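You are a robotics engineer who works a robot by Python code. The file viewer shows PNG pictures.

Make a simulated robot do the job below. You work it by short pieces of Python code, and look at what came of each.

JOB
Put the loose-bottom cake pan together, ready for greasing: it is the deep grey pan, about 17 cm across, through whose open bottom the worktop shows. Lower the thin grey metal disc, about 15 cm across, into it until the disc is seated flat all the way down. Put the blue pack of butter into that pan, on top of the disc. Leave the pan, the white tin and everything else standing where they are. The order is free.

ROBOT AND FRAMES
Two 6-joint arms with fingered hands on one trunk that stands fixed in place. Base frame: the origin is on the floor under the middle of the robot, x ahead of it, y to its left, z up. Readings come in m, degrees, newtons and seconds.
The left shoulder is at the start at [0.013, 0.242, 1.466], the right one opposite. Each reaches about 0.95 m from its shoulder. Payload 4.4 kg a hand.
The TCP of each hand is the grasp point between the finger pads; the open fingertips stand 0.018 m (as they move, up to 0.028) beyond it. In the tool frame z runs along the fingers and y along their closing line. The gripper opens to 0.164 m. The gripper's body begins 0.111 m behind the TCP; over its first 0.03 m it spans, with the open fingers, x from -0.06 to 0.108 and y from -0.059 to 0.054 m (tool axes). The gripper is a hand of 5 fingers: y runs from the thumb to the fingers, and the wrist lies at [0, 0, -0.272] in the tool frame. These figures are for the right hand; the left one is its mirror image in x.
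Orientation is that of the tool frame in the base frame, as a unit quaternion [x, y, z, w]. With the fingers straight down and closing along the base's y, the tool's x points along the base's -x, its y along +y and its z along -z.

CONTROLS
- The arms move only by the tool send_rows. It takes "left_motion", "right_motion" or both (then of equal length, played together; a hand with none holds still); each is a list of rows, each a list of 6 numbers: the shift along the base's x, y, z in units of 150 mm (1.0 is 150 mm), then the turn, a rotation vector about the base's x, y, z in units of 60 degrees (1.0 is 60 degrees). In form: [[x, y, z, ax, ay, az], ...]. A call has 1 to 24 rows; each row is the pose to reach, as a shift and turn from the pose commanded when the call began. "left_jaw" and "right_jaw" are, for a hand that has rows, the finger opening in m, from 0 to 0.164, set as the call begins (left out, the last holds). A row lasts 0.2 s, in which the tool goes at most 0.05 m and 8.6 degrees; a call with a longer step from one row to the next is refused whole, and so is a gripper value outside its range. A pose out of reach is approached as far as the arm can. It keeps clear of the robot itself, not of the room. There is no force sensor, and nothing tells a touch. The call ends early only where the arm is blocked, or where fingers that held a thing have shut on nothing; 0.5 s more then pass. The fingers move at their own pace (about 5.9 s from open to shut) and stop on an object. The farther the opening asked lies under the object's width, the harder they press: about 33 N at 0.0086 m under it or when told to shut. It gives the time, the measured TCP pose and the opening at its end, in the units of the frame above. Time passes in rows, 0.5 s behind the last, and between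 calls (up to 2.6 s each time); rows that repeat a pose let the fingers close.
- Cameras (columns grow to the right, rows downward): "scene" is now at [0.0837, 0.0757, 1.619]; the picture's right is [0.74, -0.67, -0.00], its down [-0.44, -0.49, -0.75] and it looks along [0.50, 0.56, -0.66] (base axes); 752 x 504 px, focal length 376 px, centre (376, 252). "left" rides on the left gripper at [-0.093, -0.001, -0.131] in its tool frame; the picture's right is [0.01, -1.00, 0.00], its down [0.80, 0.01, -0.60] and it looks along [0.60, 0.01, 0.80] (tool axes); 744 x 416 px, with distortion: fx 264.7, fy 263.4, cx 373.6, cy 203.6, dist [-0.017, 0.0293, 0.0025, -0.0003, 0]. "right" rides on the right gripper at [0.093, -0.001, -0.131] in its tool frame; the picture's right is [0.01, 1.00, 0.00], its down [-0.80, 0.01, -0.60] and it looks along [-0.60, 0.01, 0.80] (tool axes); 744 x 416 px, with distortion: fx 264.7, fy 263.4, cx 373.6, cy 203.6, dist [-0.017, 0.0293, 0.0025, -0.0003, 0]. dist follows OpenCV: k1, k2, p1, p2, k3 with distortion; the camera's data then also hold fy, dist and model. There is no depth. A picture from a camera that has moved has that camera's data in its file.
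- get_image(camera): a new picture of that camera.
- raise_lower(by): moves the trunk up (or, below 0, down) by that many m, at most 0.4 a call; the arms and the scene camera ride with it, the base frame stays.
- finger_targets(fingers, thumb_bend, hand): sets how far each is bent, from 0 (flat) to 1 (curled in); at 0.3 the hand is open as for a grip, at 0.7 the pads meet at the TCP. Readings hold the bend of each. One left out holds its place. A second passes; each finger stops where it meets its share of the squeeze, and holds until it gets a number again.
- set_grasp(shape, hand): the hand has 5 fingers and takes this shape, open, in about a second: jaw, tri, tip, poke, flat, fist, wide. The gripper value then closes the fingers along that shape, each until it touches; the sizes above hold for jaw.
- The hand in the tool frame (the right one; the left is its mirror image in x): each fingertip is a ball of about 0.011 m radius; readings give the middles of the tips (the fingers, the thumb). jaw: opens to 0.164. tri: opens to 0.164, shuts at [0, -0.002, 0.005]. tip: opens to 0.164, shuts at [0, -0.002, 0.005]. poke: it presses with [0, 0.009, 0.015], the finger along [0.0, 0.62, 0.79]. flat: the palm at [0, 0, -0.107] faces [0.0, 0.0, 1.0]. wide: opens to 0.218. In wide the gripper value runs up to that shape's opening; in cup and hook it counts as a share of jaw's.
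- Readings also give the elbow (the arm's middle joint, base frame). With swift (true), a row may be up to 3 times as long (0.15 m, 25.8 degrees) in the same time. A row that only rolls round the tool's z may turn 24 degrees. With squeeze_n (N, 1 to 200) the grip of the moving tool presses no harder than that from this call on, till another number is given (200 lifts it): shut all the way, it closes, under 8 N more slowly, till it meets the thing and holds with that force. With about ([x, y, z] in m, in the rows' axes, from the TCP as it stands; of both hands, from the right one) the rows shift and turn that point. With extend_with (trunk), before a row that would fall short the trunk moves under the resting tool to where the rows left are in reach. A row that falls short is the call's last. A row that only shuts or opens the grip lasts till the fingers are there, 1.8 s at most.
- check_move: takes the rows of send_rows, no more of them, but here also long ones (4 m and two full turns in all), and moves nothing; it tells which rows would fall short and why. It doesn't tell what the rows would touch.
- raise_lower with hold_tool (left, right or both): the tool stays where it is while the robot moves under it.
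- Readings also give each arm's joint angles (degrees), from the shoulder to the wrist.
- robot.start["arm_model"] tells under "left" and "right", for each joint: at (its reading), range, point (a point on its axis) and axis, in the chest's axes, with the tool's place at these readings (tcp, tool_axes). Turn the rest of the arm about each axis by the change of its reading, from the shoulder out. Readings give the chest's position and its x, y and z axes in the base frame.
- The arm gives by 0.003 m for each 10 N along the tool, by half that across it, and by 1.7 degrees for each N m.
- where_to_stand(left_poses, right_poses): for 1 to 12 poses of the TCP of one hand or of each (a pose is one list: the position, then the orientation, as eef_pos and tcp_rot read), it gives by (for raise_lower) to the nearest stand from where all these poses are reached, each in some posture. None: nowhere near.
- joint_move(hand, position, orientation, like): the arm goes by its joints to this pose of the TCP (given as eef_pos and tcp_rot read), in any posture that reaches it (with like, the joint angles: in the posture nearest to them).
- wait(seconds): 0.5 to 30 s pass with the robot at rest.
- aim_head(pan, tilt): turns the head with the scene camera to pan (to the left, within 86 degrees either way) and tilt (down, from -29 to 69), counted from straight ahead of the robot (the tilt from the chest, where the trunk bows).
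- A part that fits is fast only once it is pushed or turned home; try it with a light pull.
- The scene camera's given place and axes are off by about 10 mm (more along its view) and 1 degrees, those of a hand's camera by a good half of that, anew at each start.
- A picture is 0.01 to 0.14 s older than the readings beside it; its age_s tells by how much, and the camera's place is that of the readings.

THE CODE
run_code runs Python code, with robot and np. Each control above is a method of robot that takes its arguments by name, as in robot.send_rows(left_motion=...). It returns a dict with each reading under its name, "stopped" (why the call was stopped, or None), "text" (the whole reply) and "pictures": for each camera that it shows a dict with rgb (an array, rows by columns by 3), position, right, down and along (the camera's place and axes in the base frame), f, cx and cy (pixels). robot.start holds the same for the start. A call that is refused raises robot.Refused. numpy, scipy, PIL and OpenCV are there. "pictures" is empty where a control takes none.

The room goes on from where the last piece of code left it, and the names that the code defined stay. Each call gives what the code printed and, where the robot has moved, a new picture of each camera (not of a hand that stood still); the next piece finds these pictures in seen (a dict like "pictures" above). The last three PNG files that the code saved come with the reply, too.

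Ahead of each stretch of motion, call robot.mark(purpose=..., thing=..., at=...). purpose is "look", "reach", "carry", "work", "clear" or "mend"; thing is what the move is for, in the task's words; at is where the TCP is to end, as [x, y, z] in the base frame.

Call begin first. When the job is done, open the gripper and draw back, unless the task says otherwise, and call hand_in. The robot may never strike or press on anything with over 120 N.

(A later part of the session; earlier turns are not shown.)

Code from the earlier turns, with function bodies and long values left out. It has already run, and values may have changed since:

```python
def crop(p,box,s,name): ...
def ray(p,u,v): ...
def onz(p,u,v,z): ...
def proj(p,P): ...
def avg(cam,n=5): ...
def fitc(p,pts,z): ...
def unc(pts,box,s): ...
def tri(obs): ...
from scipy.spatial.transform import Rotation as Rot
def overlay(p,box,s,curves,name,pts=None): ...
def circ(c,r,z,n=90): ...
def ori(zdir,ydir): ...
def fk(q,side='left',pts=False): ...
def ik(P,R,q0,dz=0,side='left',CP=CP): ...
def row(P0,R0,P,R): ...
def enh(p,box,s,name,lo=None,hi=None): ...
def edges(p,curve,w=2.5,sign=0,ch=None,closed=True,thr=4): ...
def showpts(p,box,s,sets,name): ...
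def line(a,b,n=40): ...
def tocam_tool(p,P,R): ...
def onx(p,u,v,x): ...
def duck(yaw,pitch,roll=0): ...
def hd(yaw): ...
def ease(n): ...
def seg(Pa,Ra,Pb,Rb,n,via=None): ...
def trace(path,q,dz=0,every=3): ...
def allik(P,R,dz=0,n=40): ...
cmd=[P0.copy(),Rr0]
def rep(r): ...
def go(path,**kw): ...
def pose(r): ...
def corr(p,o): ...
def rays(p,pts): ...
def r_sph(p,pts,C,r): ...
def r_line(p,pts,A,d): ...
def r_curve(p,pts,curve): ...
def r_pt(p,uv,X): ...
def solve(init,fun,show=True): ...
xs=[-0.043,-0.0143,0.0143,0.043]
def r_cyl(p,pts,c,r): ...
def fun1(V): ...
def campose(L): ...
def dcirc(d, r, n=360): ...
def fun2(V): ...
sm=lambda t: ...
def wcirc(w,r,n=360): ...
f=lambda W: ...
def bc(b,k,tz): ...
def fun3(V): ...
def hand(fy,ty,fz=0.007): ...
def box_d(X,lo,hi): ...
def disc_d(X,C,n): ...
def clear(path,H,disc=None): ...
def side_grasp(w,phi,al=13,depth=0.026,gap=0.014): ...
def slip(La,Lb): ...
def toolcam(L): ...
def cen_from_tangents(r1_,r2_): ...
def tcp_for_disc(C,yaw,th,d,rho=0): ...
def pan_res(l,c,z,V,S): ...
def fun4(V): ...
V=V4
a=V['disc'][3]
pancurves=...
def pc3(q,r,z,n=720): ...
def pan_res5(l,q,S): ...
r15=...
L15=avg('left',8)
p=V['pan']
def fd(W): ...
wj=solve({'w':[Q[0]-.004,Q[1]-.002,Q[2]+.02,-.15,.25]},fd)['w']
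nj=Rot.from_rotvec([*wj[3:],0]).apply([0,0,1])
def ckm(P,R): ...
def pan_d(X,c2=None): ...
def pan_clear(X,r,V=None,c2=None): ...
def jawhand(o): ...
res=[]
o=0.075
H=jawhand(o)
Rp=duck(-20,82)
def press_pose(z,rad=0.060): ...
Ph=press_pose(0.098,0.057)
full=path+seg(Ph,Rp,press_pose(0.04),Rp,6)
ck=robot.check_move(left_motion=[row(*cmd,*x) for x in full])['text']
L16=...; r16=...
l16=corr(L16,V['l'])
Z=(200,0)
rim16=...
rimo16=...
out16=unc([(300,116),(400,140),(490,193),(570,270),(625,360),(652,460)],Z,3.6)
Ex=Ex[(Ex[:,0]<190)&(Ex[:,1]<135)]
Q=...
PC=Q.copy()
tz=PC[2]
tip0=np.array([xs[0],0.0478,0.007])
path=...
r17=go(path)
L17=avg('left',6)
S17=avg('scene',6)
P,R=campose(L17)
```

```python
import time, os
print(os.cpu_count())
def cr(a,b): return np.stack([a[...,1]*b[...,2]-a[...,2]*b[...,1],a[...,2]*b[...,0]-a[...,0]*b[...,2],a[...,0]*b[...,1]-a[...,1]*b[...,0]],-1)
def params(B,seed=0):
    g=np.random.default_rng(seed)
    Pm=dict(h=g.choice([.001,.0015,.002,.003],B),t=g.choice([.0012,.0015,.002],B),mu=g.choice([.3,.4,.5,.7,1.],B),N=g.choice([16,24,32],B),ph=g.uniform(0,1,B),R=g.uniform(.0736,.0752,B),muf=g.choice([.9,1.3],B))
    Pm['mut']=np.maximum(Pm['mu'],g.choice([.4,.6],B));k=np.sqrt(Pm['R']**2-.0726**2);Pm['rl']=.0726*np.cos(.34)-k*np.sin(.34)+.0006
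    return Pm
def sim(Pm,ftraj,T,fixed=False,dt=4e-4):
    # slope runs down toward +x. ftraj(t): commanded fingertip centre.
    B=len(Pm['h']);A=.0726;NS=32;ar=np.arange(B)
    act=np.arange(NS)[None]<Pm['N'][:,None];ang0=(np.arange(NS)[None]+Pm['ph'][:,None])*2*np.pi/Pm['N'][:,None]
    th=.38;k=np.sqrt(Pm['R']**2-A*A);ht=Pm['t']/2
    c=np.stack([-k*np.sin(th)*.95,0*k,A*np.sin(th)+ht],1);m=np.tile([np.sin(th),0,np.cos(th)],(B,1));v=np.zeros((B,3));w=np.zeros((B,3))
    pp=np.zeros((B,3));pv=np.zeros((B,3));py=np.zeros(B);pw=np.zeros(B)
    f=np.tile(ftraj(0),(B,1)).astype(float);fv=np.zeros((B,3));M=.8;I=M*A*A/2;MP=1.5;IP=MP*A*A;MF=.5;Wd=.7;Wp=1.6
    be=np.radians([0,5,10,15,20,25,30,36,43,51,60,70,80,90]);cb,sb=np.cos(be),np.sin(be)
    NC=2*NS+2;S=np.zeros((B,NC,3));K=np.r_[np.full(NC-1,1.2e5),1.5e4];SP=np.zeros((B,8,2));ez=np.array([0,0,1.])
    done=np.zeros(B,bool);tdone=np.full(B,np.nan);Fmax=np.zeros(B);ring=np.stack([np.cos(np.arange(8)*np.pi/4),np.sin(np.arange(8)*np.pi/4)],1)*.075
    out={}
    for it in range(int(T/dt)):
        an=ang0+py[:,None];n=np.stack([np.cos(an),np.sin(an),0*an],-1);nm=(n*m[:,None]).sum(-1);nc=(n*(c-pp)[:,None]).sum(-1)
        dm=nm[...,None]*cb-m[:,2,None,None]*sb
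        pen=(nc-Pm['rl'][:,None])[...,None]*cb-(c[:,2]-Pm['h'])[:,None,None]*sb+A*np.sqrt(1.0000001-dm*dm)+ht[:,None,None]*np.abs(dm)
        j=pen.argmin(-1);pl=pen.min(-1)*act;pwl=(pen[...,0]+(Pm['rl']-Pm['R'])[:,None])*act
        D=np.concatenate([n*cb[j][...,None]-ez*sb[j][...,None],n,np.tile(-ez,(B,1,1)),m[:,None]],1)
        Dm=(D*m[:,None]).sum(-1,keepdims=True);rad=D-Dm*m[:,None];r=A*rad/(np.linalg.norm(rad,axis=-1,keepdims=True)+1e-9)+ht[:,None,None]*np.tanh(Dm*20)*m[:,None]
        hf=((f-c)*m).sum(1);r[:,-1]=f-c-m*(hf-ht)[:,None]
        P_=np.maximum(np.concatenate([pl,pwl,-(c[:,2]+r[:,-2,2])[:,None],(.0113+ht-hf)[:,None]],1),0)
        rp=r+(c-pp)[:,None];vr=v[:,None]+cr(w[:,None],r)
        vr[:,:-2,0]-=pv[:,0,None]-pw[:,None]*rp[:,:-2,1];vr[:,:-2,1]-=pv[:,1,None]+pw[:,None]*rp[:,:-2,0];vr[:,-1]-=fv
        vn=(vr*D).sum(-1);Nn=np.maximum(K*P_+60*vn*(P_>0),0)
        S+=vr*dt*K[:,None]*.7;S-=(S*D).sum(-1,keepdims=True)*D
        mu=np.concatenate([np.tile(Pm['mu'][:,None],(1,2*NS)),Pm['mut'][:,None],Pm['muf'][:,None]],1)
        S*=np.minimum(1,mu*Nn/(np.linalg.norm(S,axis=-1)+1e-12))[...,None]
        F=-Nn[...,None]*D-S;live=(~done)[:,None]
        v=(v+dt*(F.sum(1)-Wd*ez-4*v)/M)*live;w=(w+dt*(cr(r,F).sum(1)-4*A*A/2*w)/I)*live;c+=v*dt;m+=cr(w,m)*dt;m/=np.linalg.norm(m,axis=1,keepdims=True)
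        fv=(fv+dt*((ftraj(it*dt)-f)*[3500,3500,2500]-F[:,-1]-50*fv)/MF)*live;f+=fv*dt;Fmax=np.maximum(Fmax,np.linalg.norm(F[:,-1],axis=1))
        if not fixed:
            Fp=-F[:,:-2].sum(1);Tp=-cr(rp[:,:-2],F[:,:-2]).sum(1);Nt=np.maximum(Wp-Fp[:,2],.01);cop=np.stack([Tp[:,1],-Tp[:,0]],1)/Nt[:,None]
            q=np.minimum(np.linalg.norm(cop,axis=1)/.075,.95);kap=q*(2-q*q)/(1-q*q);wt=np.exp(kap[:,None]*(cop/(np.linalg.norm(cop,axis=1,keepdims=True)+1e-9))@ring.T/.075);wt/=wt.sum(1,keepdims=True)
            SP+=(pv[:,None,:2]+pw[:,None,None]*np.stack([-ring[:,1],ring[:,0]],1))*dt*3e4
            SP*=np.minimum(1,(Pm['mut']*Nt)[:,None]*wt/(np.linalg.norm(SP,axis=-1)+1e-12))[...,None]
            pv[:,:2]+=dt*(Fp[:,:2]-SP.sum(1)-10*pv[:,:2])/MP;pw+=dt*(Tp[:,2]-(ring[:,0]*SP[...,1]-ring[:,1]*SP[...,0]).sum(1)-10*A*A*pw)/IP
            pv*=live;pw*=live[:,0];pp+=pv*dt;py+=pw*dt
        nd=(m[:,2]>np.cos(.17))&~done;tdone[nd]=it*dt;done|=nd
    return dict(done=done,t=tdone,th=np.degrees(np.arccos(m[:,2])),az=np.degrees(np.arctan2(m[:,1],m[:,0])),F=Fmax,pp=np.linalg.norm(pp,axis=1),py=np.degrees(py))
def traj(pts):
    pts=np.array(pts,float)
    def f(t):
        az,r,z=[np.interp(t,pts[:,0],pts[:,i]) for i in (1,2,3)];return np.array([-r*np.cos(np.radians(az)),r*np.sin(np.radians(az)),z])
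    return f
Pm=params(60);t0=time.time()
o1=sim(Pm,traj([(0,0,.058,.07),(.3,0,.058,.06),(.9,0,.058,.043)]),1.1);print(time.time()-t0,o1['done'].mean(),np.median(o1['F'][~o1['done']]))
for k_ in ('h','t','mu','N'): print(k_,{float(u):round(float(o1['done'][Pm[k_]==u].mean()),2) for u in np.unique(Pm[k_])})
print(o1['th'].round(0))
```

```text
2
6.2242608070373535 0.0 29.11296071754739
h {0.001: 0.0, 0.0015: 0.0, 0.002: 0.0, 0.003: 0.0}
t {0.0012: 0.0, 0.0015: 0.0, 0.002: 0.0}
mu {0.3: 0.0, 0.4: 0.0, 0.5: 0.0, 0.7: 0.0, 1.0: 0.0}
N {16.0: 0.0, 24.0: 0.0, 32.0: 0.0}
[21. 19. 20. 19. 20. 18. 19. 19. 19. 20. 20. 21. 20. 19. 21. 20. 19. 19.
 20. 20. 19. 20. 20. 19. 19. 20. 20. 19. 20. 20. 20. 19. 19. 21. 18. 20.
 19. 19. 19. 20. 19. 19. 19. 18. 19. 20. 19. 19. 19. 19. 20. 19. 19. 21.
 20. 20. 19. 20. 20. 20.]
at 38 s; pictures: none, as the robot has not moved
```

```python
def test(nm,pts,fixed=False):
    o_=sim(Pm,traj(pts),pts[-1][0]+.2,fixed);dn=o_['done']
    print(nm,'ok',dn.mean().round(2),'F',np.median(o_['F']).round(1),o_['F'].max().round(1),'pan',np.median(o_['pp']).round(4),np.median(np.abs(o_['py'])).round(1),'az',np.median(o_['az'][~dn]).round(0) if (~dn).any() else None,'t',np.nanmedian(o_['t']).round(2) if dn.any() else None,
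      [{float(u):round(float(dn[Pm[k_]==u].mean()),1) for u in np.unique(Pm[k_])} for k_ in ('h','mu')]);return o_
test('hard',[(0,0,.058,.07),(.2,0,.058,.06),(.9,0,.058,.022)])
test('side90',[(0,90,.058,.05),(.2,90,.058,.04),(1.2,90,.058,.018)])
test('side55',[(0,55,.058,.06),(.2,55,.058,.052),(1.4,55,.058,.02)])
test('drag fixed',[(0,0,.053,.07),(.2,0,.053,.06),(.4,0,.053,.052),(.9,0,.063,.052),(1.2,0,.063,.042)],True)
test('drag free',[(0,0,.053,.07),(.2,0,.053,.06),(.4,0,.053,.052),(.9,0,.063,.052),(1.2,0,.063,.042)]);
```

```text
hard ok 0.0 F 72.2 78.3 pan 0.0 0.0 az -0.0 t None [{0.001: 0.0, 0.0015: 0.0, 0.002: 0.0, 0.003: 0.0}, {0.3: 0.0, 0.4: 0.0, 0.5: 0.0, 0.7: 0.0, 1.0: 0.0}]
side90 ok 0.48 F 12.3 38.5 pan 0.0001 0.0 az 80.0 t 1.18 [{0.001: 0.6, 0.0015: 0.6, 0.002: 0.4, 0.003: 0.5}, {0.3: 0.4, 0.4: 1.0, 0.5: 0.8, 0.7: 0.5, 1.0: 0.0}]
side55 ok 0.17 F 54.1 61.8 pan 0.0 0.0 az 5.0 t 1.38 [{0.001: 0.3, 0.0015: 0.2, 0.002: 0.2, 0.003: 0.0}, {0.3: 0.3, 0.4: 0.4, 0.5: 0.2, 0.7: 0.1, 1.0: 0.0}]
drag fixed ok 0.25 F 26.5 43.6 pan 0.0 0.0 az 0.0 t 0.86 [{0.001: 0.3, 0.0015: 0.2, 0.002: 0.3, 0.003: 0.1}, {0.3: 0.6, 0.4: 0.4, 0.5: 0.4, 0.7: 0.0, 1.0: 0.0}]
drag free ok 0.0 F 28.1 36.7 pan 0.0077 0.0 az 0.0 t None [{0.001: 0.0, 0.0015: 0.0, 0.002: 0.0, 0.003: 0.0}, {0.3: 0.0, 0.4: 0.0, 0.5: 0.0, 0.7: 0.0, 1.0: 0.0}]
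at 38 s; pictures: none, as the robot has not moved
```

```python
test('circle free',[(0,90,.058,.05),(.2,90,.058,.04),(.5,90,.058,.035),(2.2,-60,.058,.035)])
test('circle fixed',[(0,90,.058,.05),(.2,90,.058,.04),(.5,90,.058,.035),(2.2,-60,.058,.035)],True)
test('spin fixed',[(0,0,.058,.07),(.2,0,.058,.06),(.5,0,.058,.052),(1.5,40,.058,.045)],True)
test('spin free',[(0,0,.058,.07),(.2,0,.058,.06),(.5,0,.058,.052),(1.5,40,.058,.045)]);
```

```text
circle free ok 0.0 F 6.5 17.2 pan 0.0676 32.9 az 40.0 t None [{0.001: 0.0, 0.0015: 0.0, 0.002: 0.0, 0.003: 0.0}, {0.3: 0.0, 0.4: 0.0, 0.5: 0.0, 0.7: 0.0, 1.0: 0.0}]
circle fixed ok 0.02 F 60.7 115.7 pan 0.0 0.0 az 52.0 t 2.09 [{0.001: 0.1, 0.0015: 0.0, 0.002: 0.0, 0.003: 0.0}, {0.3: 0.0, 0.4: 0.0, 0.5: 0.0, 0.7: 0.1, 1.0: 0.0}]
spin fixed ok 0.0 F 21.5 32.7 pan 0.0 0.0 az -0.0 t None [{0.001: 0.0, 0.0015: 0.0, 0.002: 0.0, 0.003: 0.0}, {0.3: 0.0, 0.4: 0.0, 0.5: 0.0, 0.7: 0.0, 1.0: 0.0}]
spin free ok 0.0 F 25.5 37.0 pan 0.0258 5.9 az -6.0 t None [{0.001: 0.0, 0.0015: 0.0, 0.002: 0.0, 0.003: 0.0}, {0.3: 0.0, 0.4: 0.0, 0.5: 0.0, 0.7: 0.0, 1.0: 0.0}]
at 38 s; pictures: none, as the robot has not moved
```

```python
for az in (75,90,105,120):
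    z0=0.026+0.021*np.cos(np.radians(az))+0.014
    test('side%d'%az,[(0,az,.059,z0+.008),(.2,az,.059,z0),(1.2,az,.059,.009)])
```

```text
side75 ok 0.52 F 18.7 70.0 pan 0.0001 0.0 az 95.0 t 1.01 [{0.001: 0.5, 0.0015: 0.6, 0.002: 0.6, 0.003: 0.4}, {0.3: 0.6, 0.4: 0.8, 0.5: 0.7, 0.7: 0.6, 1.0: 0.1}]
side90 ok 0.47 F 17.5 56.3 pan 0.0002 0.1 az 94.0 t 1.01 [{0.001: 0.5, 0.0015: 0.4, 0.002: 0.5, 0.003: 0.5}, {0.3: 0.5, 0.4: 0.8, 0.5: 0.7, 0.7: 0.5, 1.0: 0.0}]
side105 ok 0.25 F 17.5 45.1 pan 0.0002 0.1 az 75.0 t 0.99 [{0.001: 0.4, 0.0015: 0.3, 0.002: 0.1, 0.003: 0.2}, {0.3: 0.2, 0.4: 0.6, 0.5: 0.6, 0.7: 0.0, 1.0: 0.0}]
side120 ok 0.0 F 18.6 33.6 pan 0.0002 0.1 az 63.0 t None [{0.001: 0.0, 0.0015: 0.0, 0.002: 0.0, 0.003: 0.0}, {0.3: 0.0, 0.4: 0.0, 0.5: 0.0, 0.7: 0.0, 1.0: 0.0}]
at 38 s; pictures: none, as the robot has not moved
```

```python
test('side x3',[(0,90,.059,.05),(.2,90,.059,.04),(.9,90,.059,.012),(1.0,90,.059,.07),(1.1,10,.059,.07),(1.2,10,.059,.042),(1.9,10,.059,.012),(2.0,10,.059,.07),(2.1,-70,.059,.07),(2.2,-70,.059,.042),(2.9,-70,.059,.012)])
def testxy(nm,pts,fixed=False):
    global traj
    old=traj
    traj=lambda P:(lambda t,P=np.array(P,float):np.array([np.interp(t,P[:,0],P[:,i]) for i in (1,2,3)]))
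    try: return test(nm,pts,fixed)
    finally: traj=old
testxy('mid drag side',[(0,0,0,.05),(.2,0,0,.04),(.4,0,0,.033),(1.4,0,.03,.033)])
testxy('low drag side',[(0,.035,0,.04),(.2,.035,0,.028),(.4,.035,0,.02),(1.4,.035,.03,.02)]);
```

```text
side x3 ok 0.83 F 14.9 95.1 pan 0.0003 0.1 az -101.0 t 1.0 [{0.001: 0.9, 0.0015: 1.0, 0.002: 0.7, 0.003: 0.8}, {0.3: 0.7, 0.4: 1.0, 0.5: 1.0, 0.7: 0.9, 1.0: 0.7}]
mid drag side ok 0.0 F 10.9 17.4 pan 0.0274 0.4 az -0.0 t None [{0.001: 0.0, 0.0015: 0.0, 0.002: 0.0, 0.003: 0.0}, {0.3: 0.0, 0.4: 0.0, 0.5: 0.0, 0.7: 0.0, 1.0: 0.0}]
low drag side ok 0.0 F 11.2 16.4 pan 0.0241 5.8 az 6.0 t None [{0.001: 0.0, 0.0015: 0.0, 0.002: 0.0, 0.003: 0.0}, {0.3: 0.0, 0.4: 0.0, 0.5: 0.0, 0.7: 0.0, 1.0: 0.0}]
at 38 s; pictures: none, as the robot has not moved
```

```python
for az0,az1,r0_,r1_ in ((80,80,.057,.057),(70,70,.057,.057),(85,70,.057,.057),(72,85,.057,.057),(78,78,.057,.05),(78,78,.05,.057)):
    z0=0.026+0.021*np.cos(np.radians(az0))+0.014
    test('s %d %d %.3f %.3f'%(az0,az1,r0_,r1_),[(0,az0,r0_,z0+.008),(.2,az0,r0_,z0),(1.2,az1,r1_,.013)])
H=jawhand(0.074);ttip_=np.array([0,-0.0514,0.003]);X0=np.concatenate([v[0] for v in H.values()]);r0=np.concatenate([v[1] for v in H.values()])
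b=V['b'];blo=np.array([b[0]-b[3]/2,b[1]-b[4]/2,0]);bhi=np.array([b[0]+b[3]/2,b[1]+b[4]/2,tz+b[5]])
for y_ in (-25,-35,-45):
    for p_ in (58,66,74):
        R=duck(y_,p_);P=PC+hd(298)*0.057+[0,0,0.017]-R.apply(ttip_);X=P+R.apply(X0)
        print(y_,p_,{k:float(pan_clear(P+R.apply(v[0]),v[1]).round(4)) for k,v in H.items()},'butter',(box_d(X,blo,bhi)-r0).min().round(4),ik(P,R,r17['left_joint angles']))
```

```text
s 80 80 0.057 0.057 ok 0.52 F 20.0 56.7 pan 0.0001 0.0 az 34.0 t 1.05 [{0.001: 0.6, 0.0015: 0.5, 0.002: 0.5, 0.003: 0.5}, {0.3: 0.5, 0.4: 0.8, 0.5: 0.7, 0.7: 0.6, 1.0: 0.2}]
s 70 70 0.057 0.057 ok 0.45 F 40.7 65.3 pan 0.0001 0.0 az 6.0 t 1.05 [{0.001: 0.6, 0.0015: 0.5, 0.002: 0.5, 0.003: 0.3}, {0.3: 0.4, 0.4: 0.8, 0.5: 0.5, 0.7: 0.4, 1.0: 0.3}]
s 85 70 0.057 0.057 ok 0.25 F 30.6 65.0 pan 0.001 0.5 az 72.0 t 1.06 [{0.001: 0.1, 0.0015: 0.3, 0.002: 0.2, 0.003: 0.4}, {0.3: 0.4, 0.4: 0.8, 0.5: 0.4, 0.7: 0.0, 1.0: 0.0}]
s 72 85 0.057 0.057 ok 0.5 F 30.1 70.3 pan 0.0002 0.0 az 6.0 t 1.02 [{0.001: 0.6, 0.0015: 0.7, 0.002: 0.4, 0.003: 0.3}, {0.3: 0.4, 0.4: 1.0, 0.5: 0.7, 0.7: 0.3, 1.0: 0.4}]
s 78 78 0.057 0.050 ok 0.05 F 51.4 60.9 pan 0.0001 0.1 az 11.0 t 0.91 [{0.001: 0.2, 0.0015: 0.0, 0.002: 0.0, 0.003: 0.0}, {0.3: 0.0, 0.4: 0.0, 0.5: 0.1, 0.7: 0.1, 1.0: 0.0}]
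s 78 78 0.050 0.057 ok 0.48 F 47.3 61.0 pan 0.0011 0.3 az 16.0 t 1.04 [{0.001: 0.6, 0.0015: 0.5, 0.002: 0.4, 0.003: 0.4}, {0.3: 0.5, 0.4: 1.0, 0.5: 0.9, 0.7: 0.4, 1.0: 0.0}]
-25 58 {'thumb': 0.0028, 'fing': 0.0319, 'body': 0.037} butter 0.0211 (array([ 31.5,  20. ,   0. ,  60.6,  34.4, -63.9, -28.8]), np.float64(0.0))
-25 66 {'thumb': 0.0028, 'fing': 0.0389, 'body': 0.0437} butter 0.0075 (array([ 38.3,  18.6,   0. ,  51.6,  29.3, -68.8, -27.9]), np.float64(0.0))
-25 74 {'thumb': 0.0028, 'fing': 0.0467, 'body': 0.0479} butter -0.0046 (array([ 47.2,  17.3,   0. ,  37.1,  24.9, -70.4, -28.4]), np.float64(0.0))
-35 58 {'thumb': 0.0028, 'fing': 0.0372, 'body': 0.0375} butter 0.0217 (array([ 33.5,  21.4,   0. ,  56.3,  41.3, -65.6, -41.7]), np.float64(0.0))
-35 66 {'thumb': 0.0028, 'fing': 0.0444, 'body': 0.0441} butter 0.0084 (array([ 39.8,  19.5,   0. ,  48.5,  34.1, -69.9, -39.8]), np.float64(0.0))
-35 74 {'thumb': 0.0028, 'fing': 0.0522, 'body': 0.0479} butter -0.0028 (array([ 48.1,  17.6,   0. ,  35.2,  27.8, -71.2, -39.6]), np.float64(0.0))
-45 58 {'thumb': 0.0028, 'fing': 0.0403, 'body': 0.0394} butter 0.0238 (array([ 36.3,  22.5,   0. ,  50.6,  47. , -68. , -54.5]), np.float64(0.0))
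-45 66 {'thumb': 0.0028, 'fing': 0.0476, 'body': 0.0454} butter 0.0117 (array([ 41.8,  20.2,   0. ,  44.3,  38.1, -71.4, -51.8]), np.float64(0.0))
-45 74 {'thumb': 0.0028, 'fing': 0.0555, 'body': 0.0483} butter 0.0036 (array([ 49.3,  17.9,   0. ,  32.7,  30.2, -72.1, -50.7]), np.float64(0.0))
at 38 s; pictures: none, as the robot has not moved
```

```python
Rs=duck(-30,58)
def thumb_pose(az,rad,z,R): return PC+hd(az)*rad+[0,0,z]-R.apply(ttip_)
def bez(Pa,B1,B2,Pb,Ra,Rb,N,r0=0.15,r1=0.95,pt=np.zeros(3)):
    rv=(Rb*Ra.inv()).as_rotvec();out=[]
    for t in np.arange(1,N+1)/N:
        s=0.4*t+0.6*sm(t);R=Rot.from_rotvec(rv*sm((t-r0)/(r1-r0)))*Ra
        out.append(((1-s)**3*Pa+3*s*(1-s)**2*B1+3*s*s*(1-s)*B2+s**3*Pb-R.apply(pt),R))
    return out
Ta=cmd[0]+cmd[1].apply(ttip_);Tb=PC+hd(300)*0.050+[0,0,0.085]
path=bez(Ta,Ta+[0.0,0,0.11],Tb+[-0.015,0.02,0.06],Tb,cmd[1],Rs,16,0.25,0.95,ttip_)
cl=[clear([x],H)['pan'] for x in path];print(cl)
ck=robot.check_move(left_motion=[row(*cmd,*x) for x in path+[(thumb_pose(300,.057,.017,Rs),Rs)]])['text'];print(ck)
if ck.startswith('every row') and min(cl)>0.003:
    robot.mark(purpose='mend',thing='thin grey metal disc',at=thumb_pose(300,.057,.02,Rs).tolist())
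    r18=go(path)
    L18=avg('left',6);S18=avg('scene',6);P,R=campose(L18);print(P,cmd[0])
    overlay(corr(L18,V['l']),(300,60,700,380),3,[wcirc(wj,a,40),circ(PC,p[3],tz+p[2],40),circ(PC,p[4],tz+.002,40)],'a.png')
    overlay(corr(S18,V['s']),(400,240,530,355),8,[wcirc(wj,a,30),circ(PC,p[3],tz+p[2],30),circ(PC,p[4],tz+.002,30)],'b.png')
```

```text
[0.004, 0.005, 0.0078, 0.0175, 0.0173, 0.0204, 0.0279, 0.0357, 0.0455, 0.0535, 0.0536, 0.0449, 0.0339, 0.0239, 0.0163, 0.0115]
every row is in reach
left fingertips at the last pose, as now bent (base frame): [[0.716, 0.233, 0.979], [0.73, 0.258, 0.979], [0.744, 0.283, 0.979], [0.759, 0.308, 0.979], [0.661, 0.314, 0.928]]
stopped None t 42.7 pos [0.6943, 0.2978, 1.0243] w 0.0747 bend [0.52, 0.52] q [31.0, 24.5, 0.0, 73.0, 38.9, -75.6, -27.7]
 tips [[-0.0425, 0.049, 0.0066], [-0.0145, 0.049, 0.0062], [0.0143, 0.0484, 0.0071], [0.0431, 0.0494, 0.0075], [-0.0002, -0.0514, 0.0033]]
 err mm [-1.1 -1.   0.4] deg [-0.04  0.42  0.2 ] chest [0.0121, 0.0006, 1.4643]
[0.69598515 0.29756369 1.02578382] [0.69542579 0.29878654 1.02391232]
at 43 s; pictures: scene, left, a.png, b.png
```

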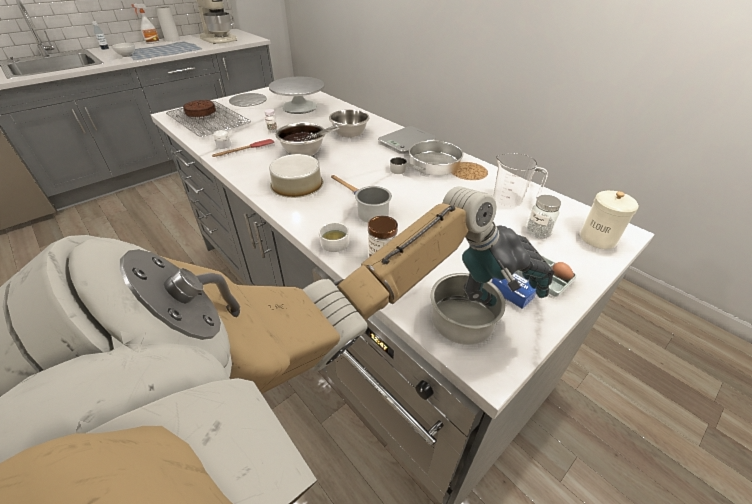

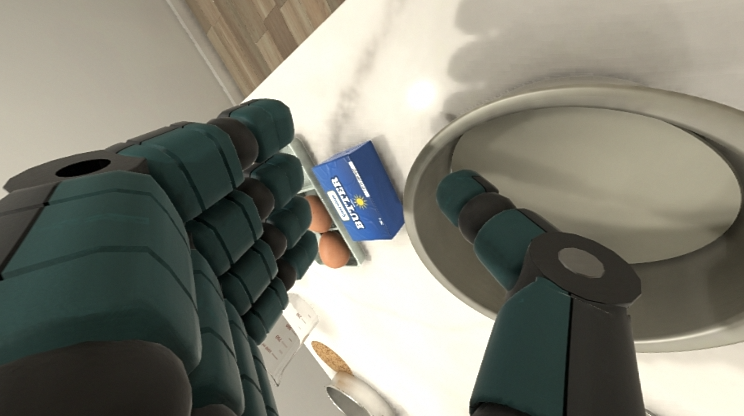

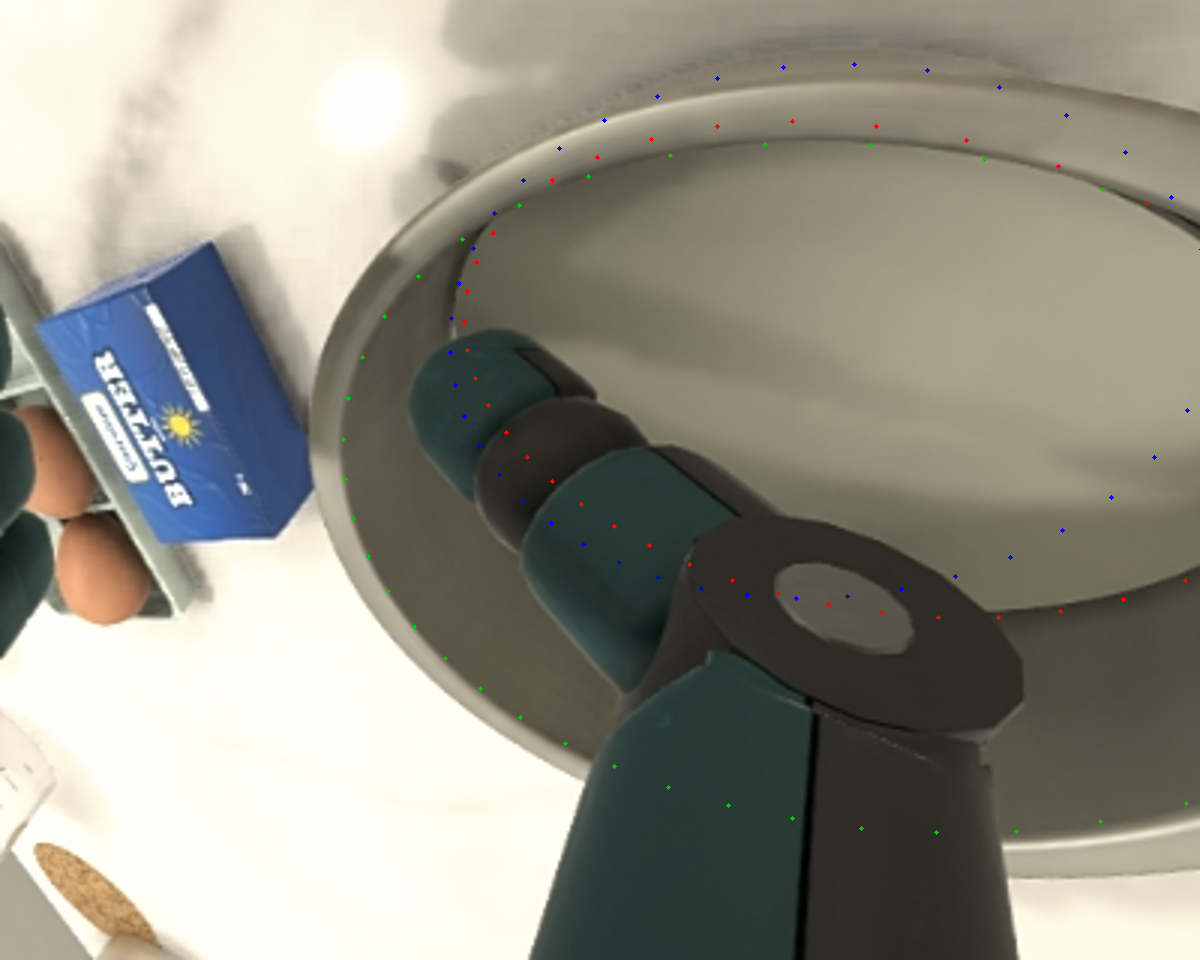

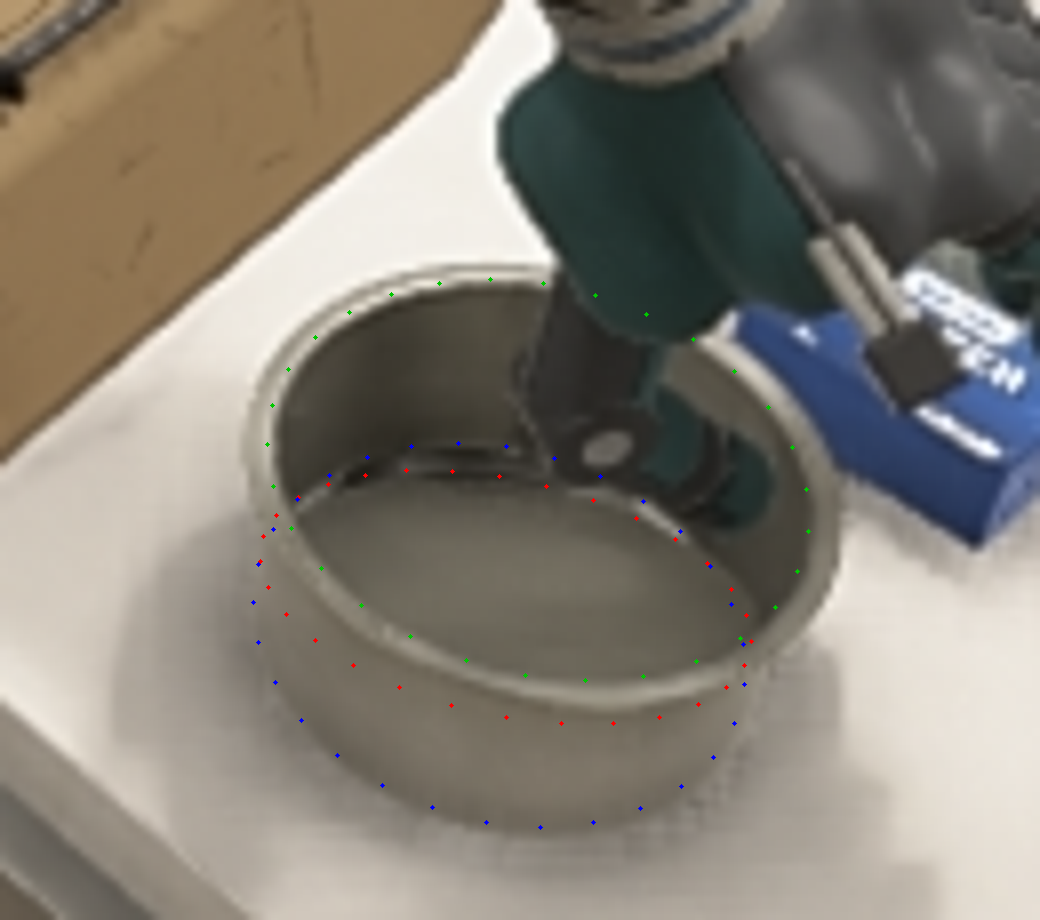

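```python
enh(L18,(590,90,744,290),5.5,'a.png',30,200)
l18=corr(L18,V['l']);s18=corr(S18,V['s']);Z=(300,60)
rim18=unc([(340,440),(352,360),(400,285),(480,222),(570,177),(680,148),(800,138),(920,143),(1040,167),(1150,203),(358,545),(410,635),(490,705),(570,752),(1030,840),(1150,822)],Z,3)
rimo18=unc([(310,430),(330,330),(390,240),(480,172),(600,120),(720,90),(860,76),(1000,80),(1150,100),(335,560),(410,665),(500,735),(575,778),(1030,878),(1150,868)],Z,3)
Q=solve({'q':PC},lambda W:{'rim':r_curve(l18,rim18,circ(W['q'],p[3],W['q'][2]+p[2],720)),'rimo':r_curve(l18,rimo18,circ(W['q'],V['ro'][0],W['q'][2]+p[2],720)),'z':[(W['q'][2]-0.909)/.001]})['q']
dk18=unc([(490,225),(466,262),(455,305),(1000,609),(1070,604),(1130,590),(1195,566)],Z,3)
Ex=edges(l18,wcirc(wj,a,90),7,-1);Ex=Ex[(Ex[:,0]>700)&(Ex[:,1]>140)]
dks18=unc([(305,512),(360,487),(420,478),(490,478),(560,488),(630,510),(690,550),(735,590),(758,615)],(400,240),8)
def fd(W):
    X=wcirc(W['w'],a,720);return {'L':r_curve(l18,list(dk18)+list(Ex),X)/.8,'S':r_curve(s18,dks18,X)/1,'z':[(X[:,2].min()-Q[2]-.0015)/.001]}
wj=solve({'w':wj},fd)['w'];nj=Rot.from_rotvec([*wj[3:],0]).apply([0,0,1]);X=wcirc(wj,a)-Q
print(np.degrees(np.arccos(nj[2])),np.degrees(np.arctan2(nj[1],nj[0])),X[X[:,2].argmin()],X[X[:,2].argmax()],np.hypot(*X[:,:2].T).max())
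showpts(L18,(400,60,744,380),3,[proj(l18,wcirc(wj,a,60)),Ex],'b.png')
```

```text
q [0.6337 0.3618 0.912 ] +- [0.0003 0.0002 0.0003]
{'rim': 0.71, 'rimo': 1.04, 'z': 3.01}
w [ 0.6291  0.3589  0.9367 -0.2308  0.2802] +- [0.0001 0.0005 0.0005 0.0067 0.0102]
{'L': 0.24, 'S': 0.73, 'z': 2.6}
20.79820440658504 39.47691071586947 [ 0.04817636  0.0398036  -0.00109872] [-0.05741661 -0.0456025   0.05048336] 0.0747996858087005
at 43 s; pictures: a.png, b.png
```

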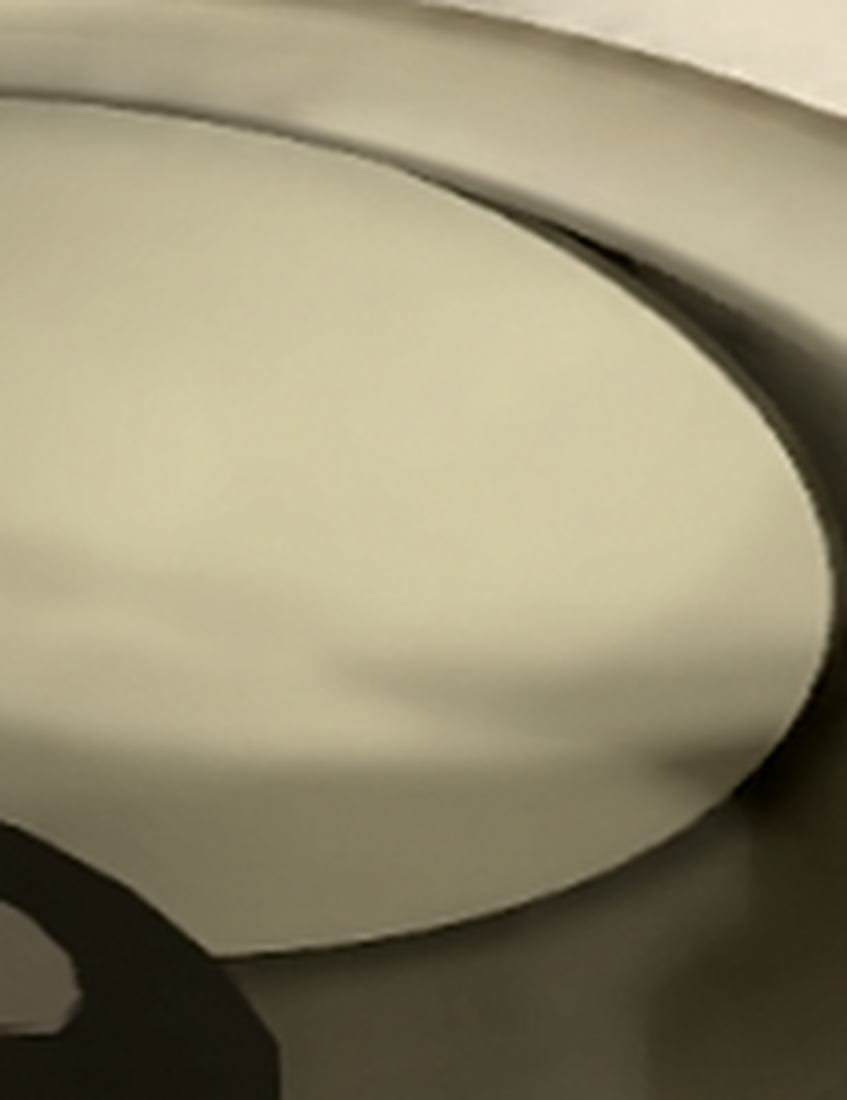

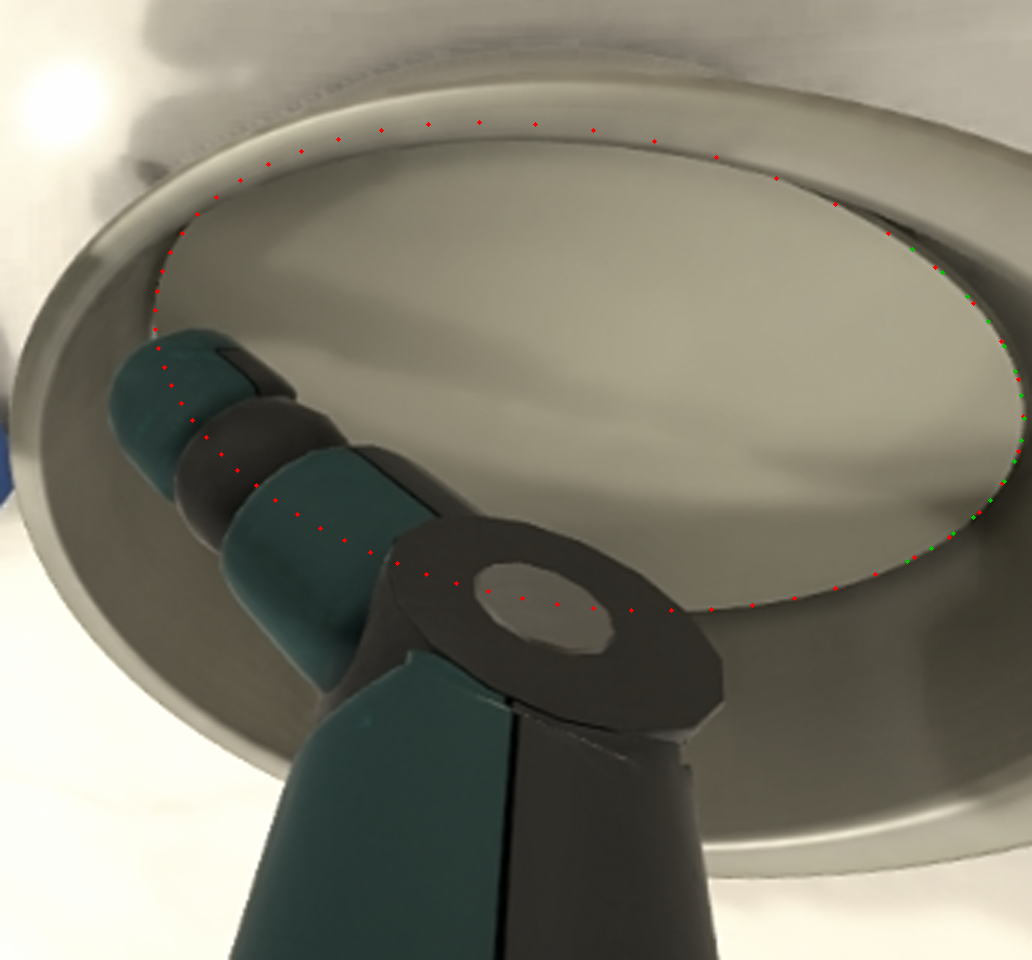

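```python
PC=np.array([Q[0],Q[1],0.910]);tz=PC[2];cmd[0]=campose(L18)[0]
zs=(0.077,0.066,0.055,0.047,0.042,0.037,0.032,0.027,0.023,0.019,0.016,0.014)
path=[(thumb_pose(302,min(0.0575,0.053+0.002*i),z,Rs),Rs) for i,z in enumerate(zs)]
X=path[-1][0]+Rs.apply(X0);print(clear(path,H),(box_d(X,blo,bhi)-r0).min())
robot.mark(purpose='work',thing='thin grey metal disc',at=path[-1][0].tolist())
r19=go(path)
L19=avg('left',6);S19=avg('scene',6);P,R=campose(L19);print(P,cmd[0])
overlay(corr(L19,V['l']),(240,40,744,416),2.4,[wcirc(wj,a,40),circ(PC,p[3],tz+p[2],40),circ(PC,a,tz+.003,40)],'a.png')
overlay(corr(S19,V['s']),(400,240,530,355),8,[wcirc(wj,a,30),circ(PC,p[3],tz+p[2],30),circ(PC,a,tz+.003,30)],'b.png')
```

```text
{'pan': 0.0023, 'table': -0.0006, 'oven': 0.0655, 'tin': 0.2042, 'disc': 1.0} 0.017801835793767373
stopped None t 45.6 pos [0.7035, 0.2951, 0.9742] w 0.0691 bend [0.52, 0.54] q [32.8, 21.5, 0.0, 62.0, 36.8, -68.0, -33.3]
 tips [[-0.0425, 0.049, 0.0066], [-0.0145, 0.049, 0.0062], [0.0143, 0.0484, 0.0071], [0.0431, 0.0494, 0.0075], [0.0001, -0.0452, 0.0027]]
 err mm [ 2.9  3.1 20.4] deg [ 1.11  0.43 -0.16] chest [0.0066, -0.0, 1.4649]
[0.70523619 0.29384943 0.97386131] [0.70056574 0.29202801 0.95378199]
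at 46 s; pictures: scene, left, a.png, b.png
```

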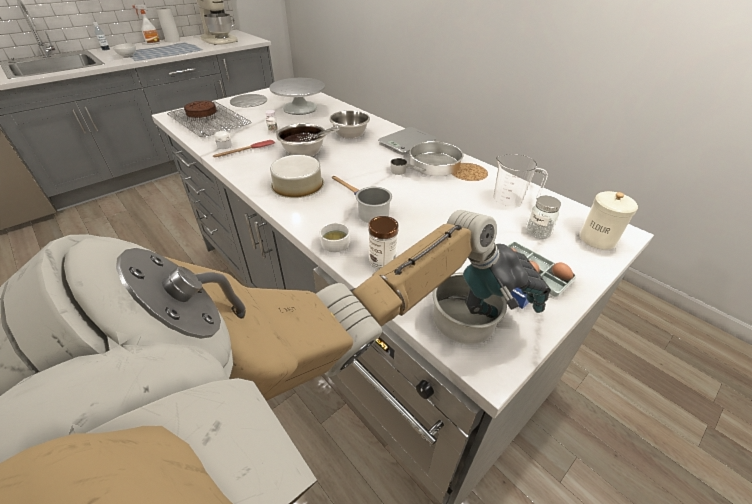

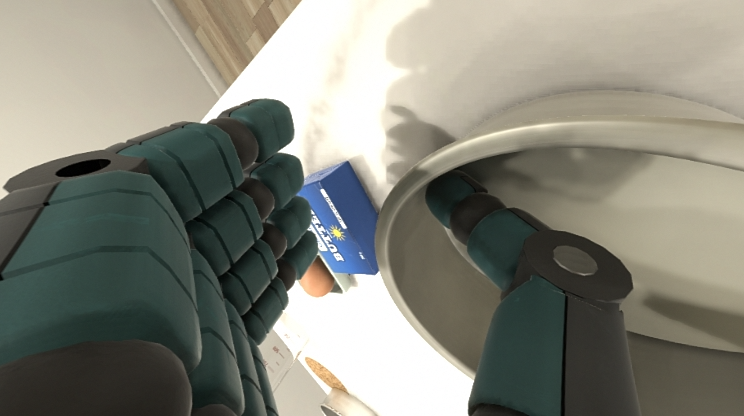

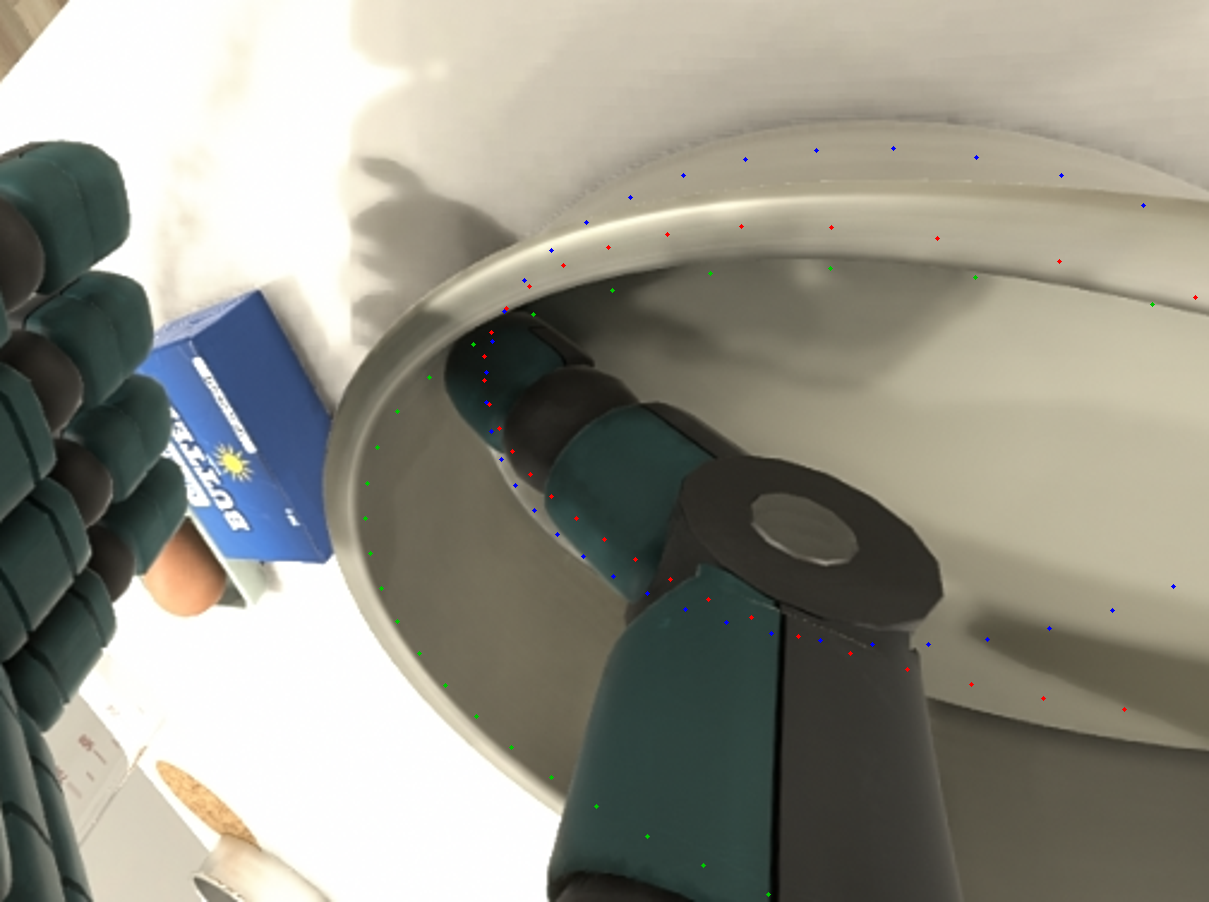

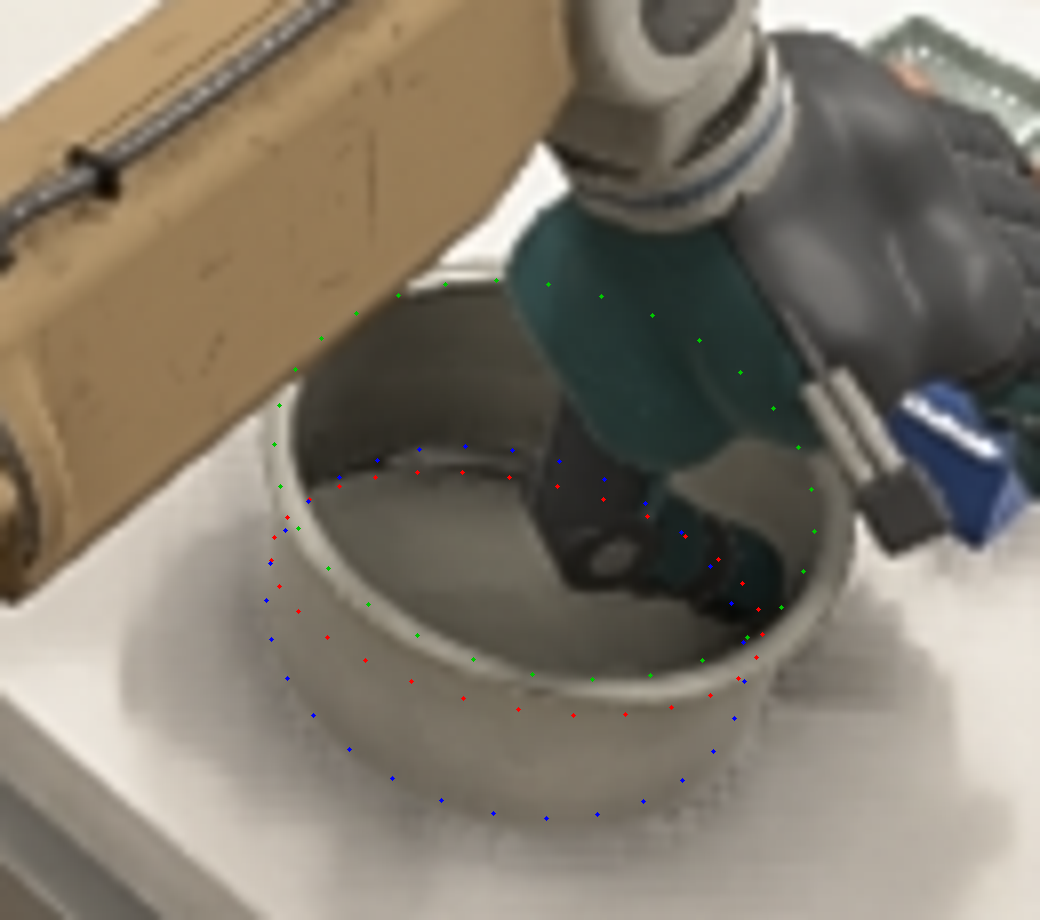

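```python
enh(L19,(365,75,744,385),3.2,'a.png',20,230)
enh(S19,(425,268,515,350),12,'b.png',20,200)
enh(L19,(425,215,525,305),10,'c.png',40,220)
print(r19['chest axes'],r18['chest axes'],r17['chest axes'],r16['chest axes'])
```

```text
[[1.0, 0.0, -0.0044], [0.0, 1.0, 0.0001], [0.0044, -0.0001, 1.0]] [[1.0, 0.0, -0.0078], [0.0, 1.0, -0.0009], [0.0078, 0.0009, 1.0]] [[1.0, 0.0, -0.0056], [0.0, 1.0, -0.001], [0.0056, 0.001, 1.0]] [[1.0, 0.0, -0.0075], [0.0, 1.0, -0.0013], [0.0075, 0.0013, 1.0]]
at 46 s; pictures: a.png, b.png, c.png
```

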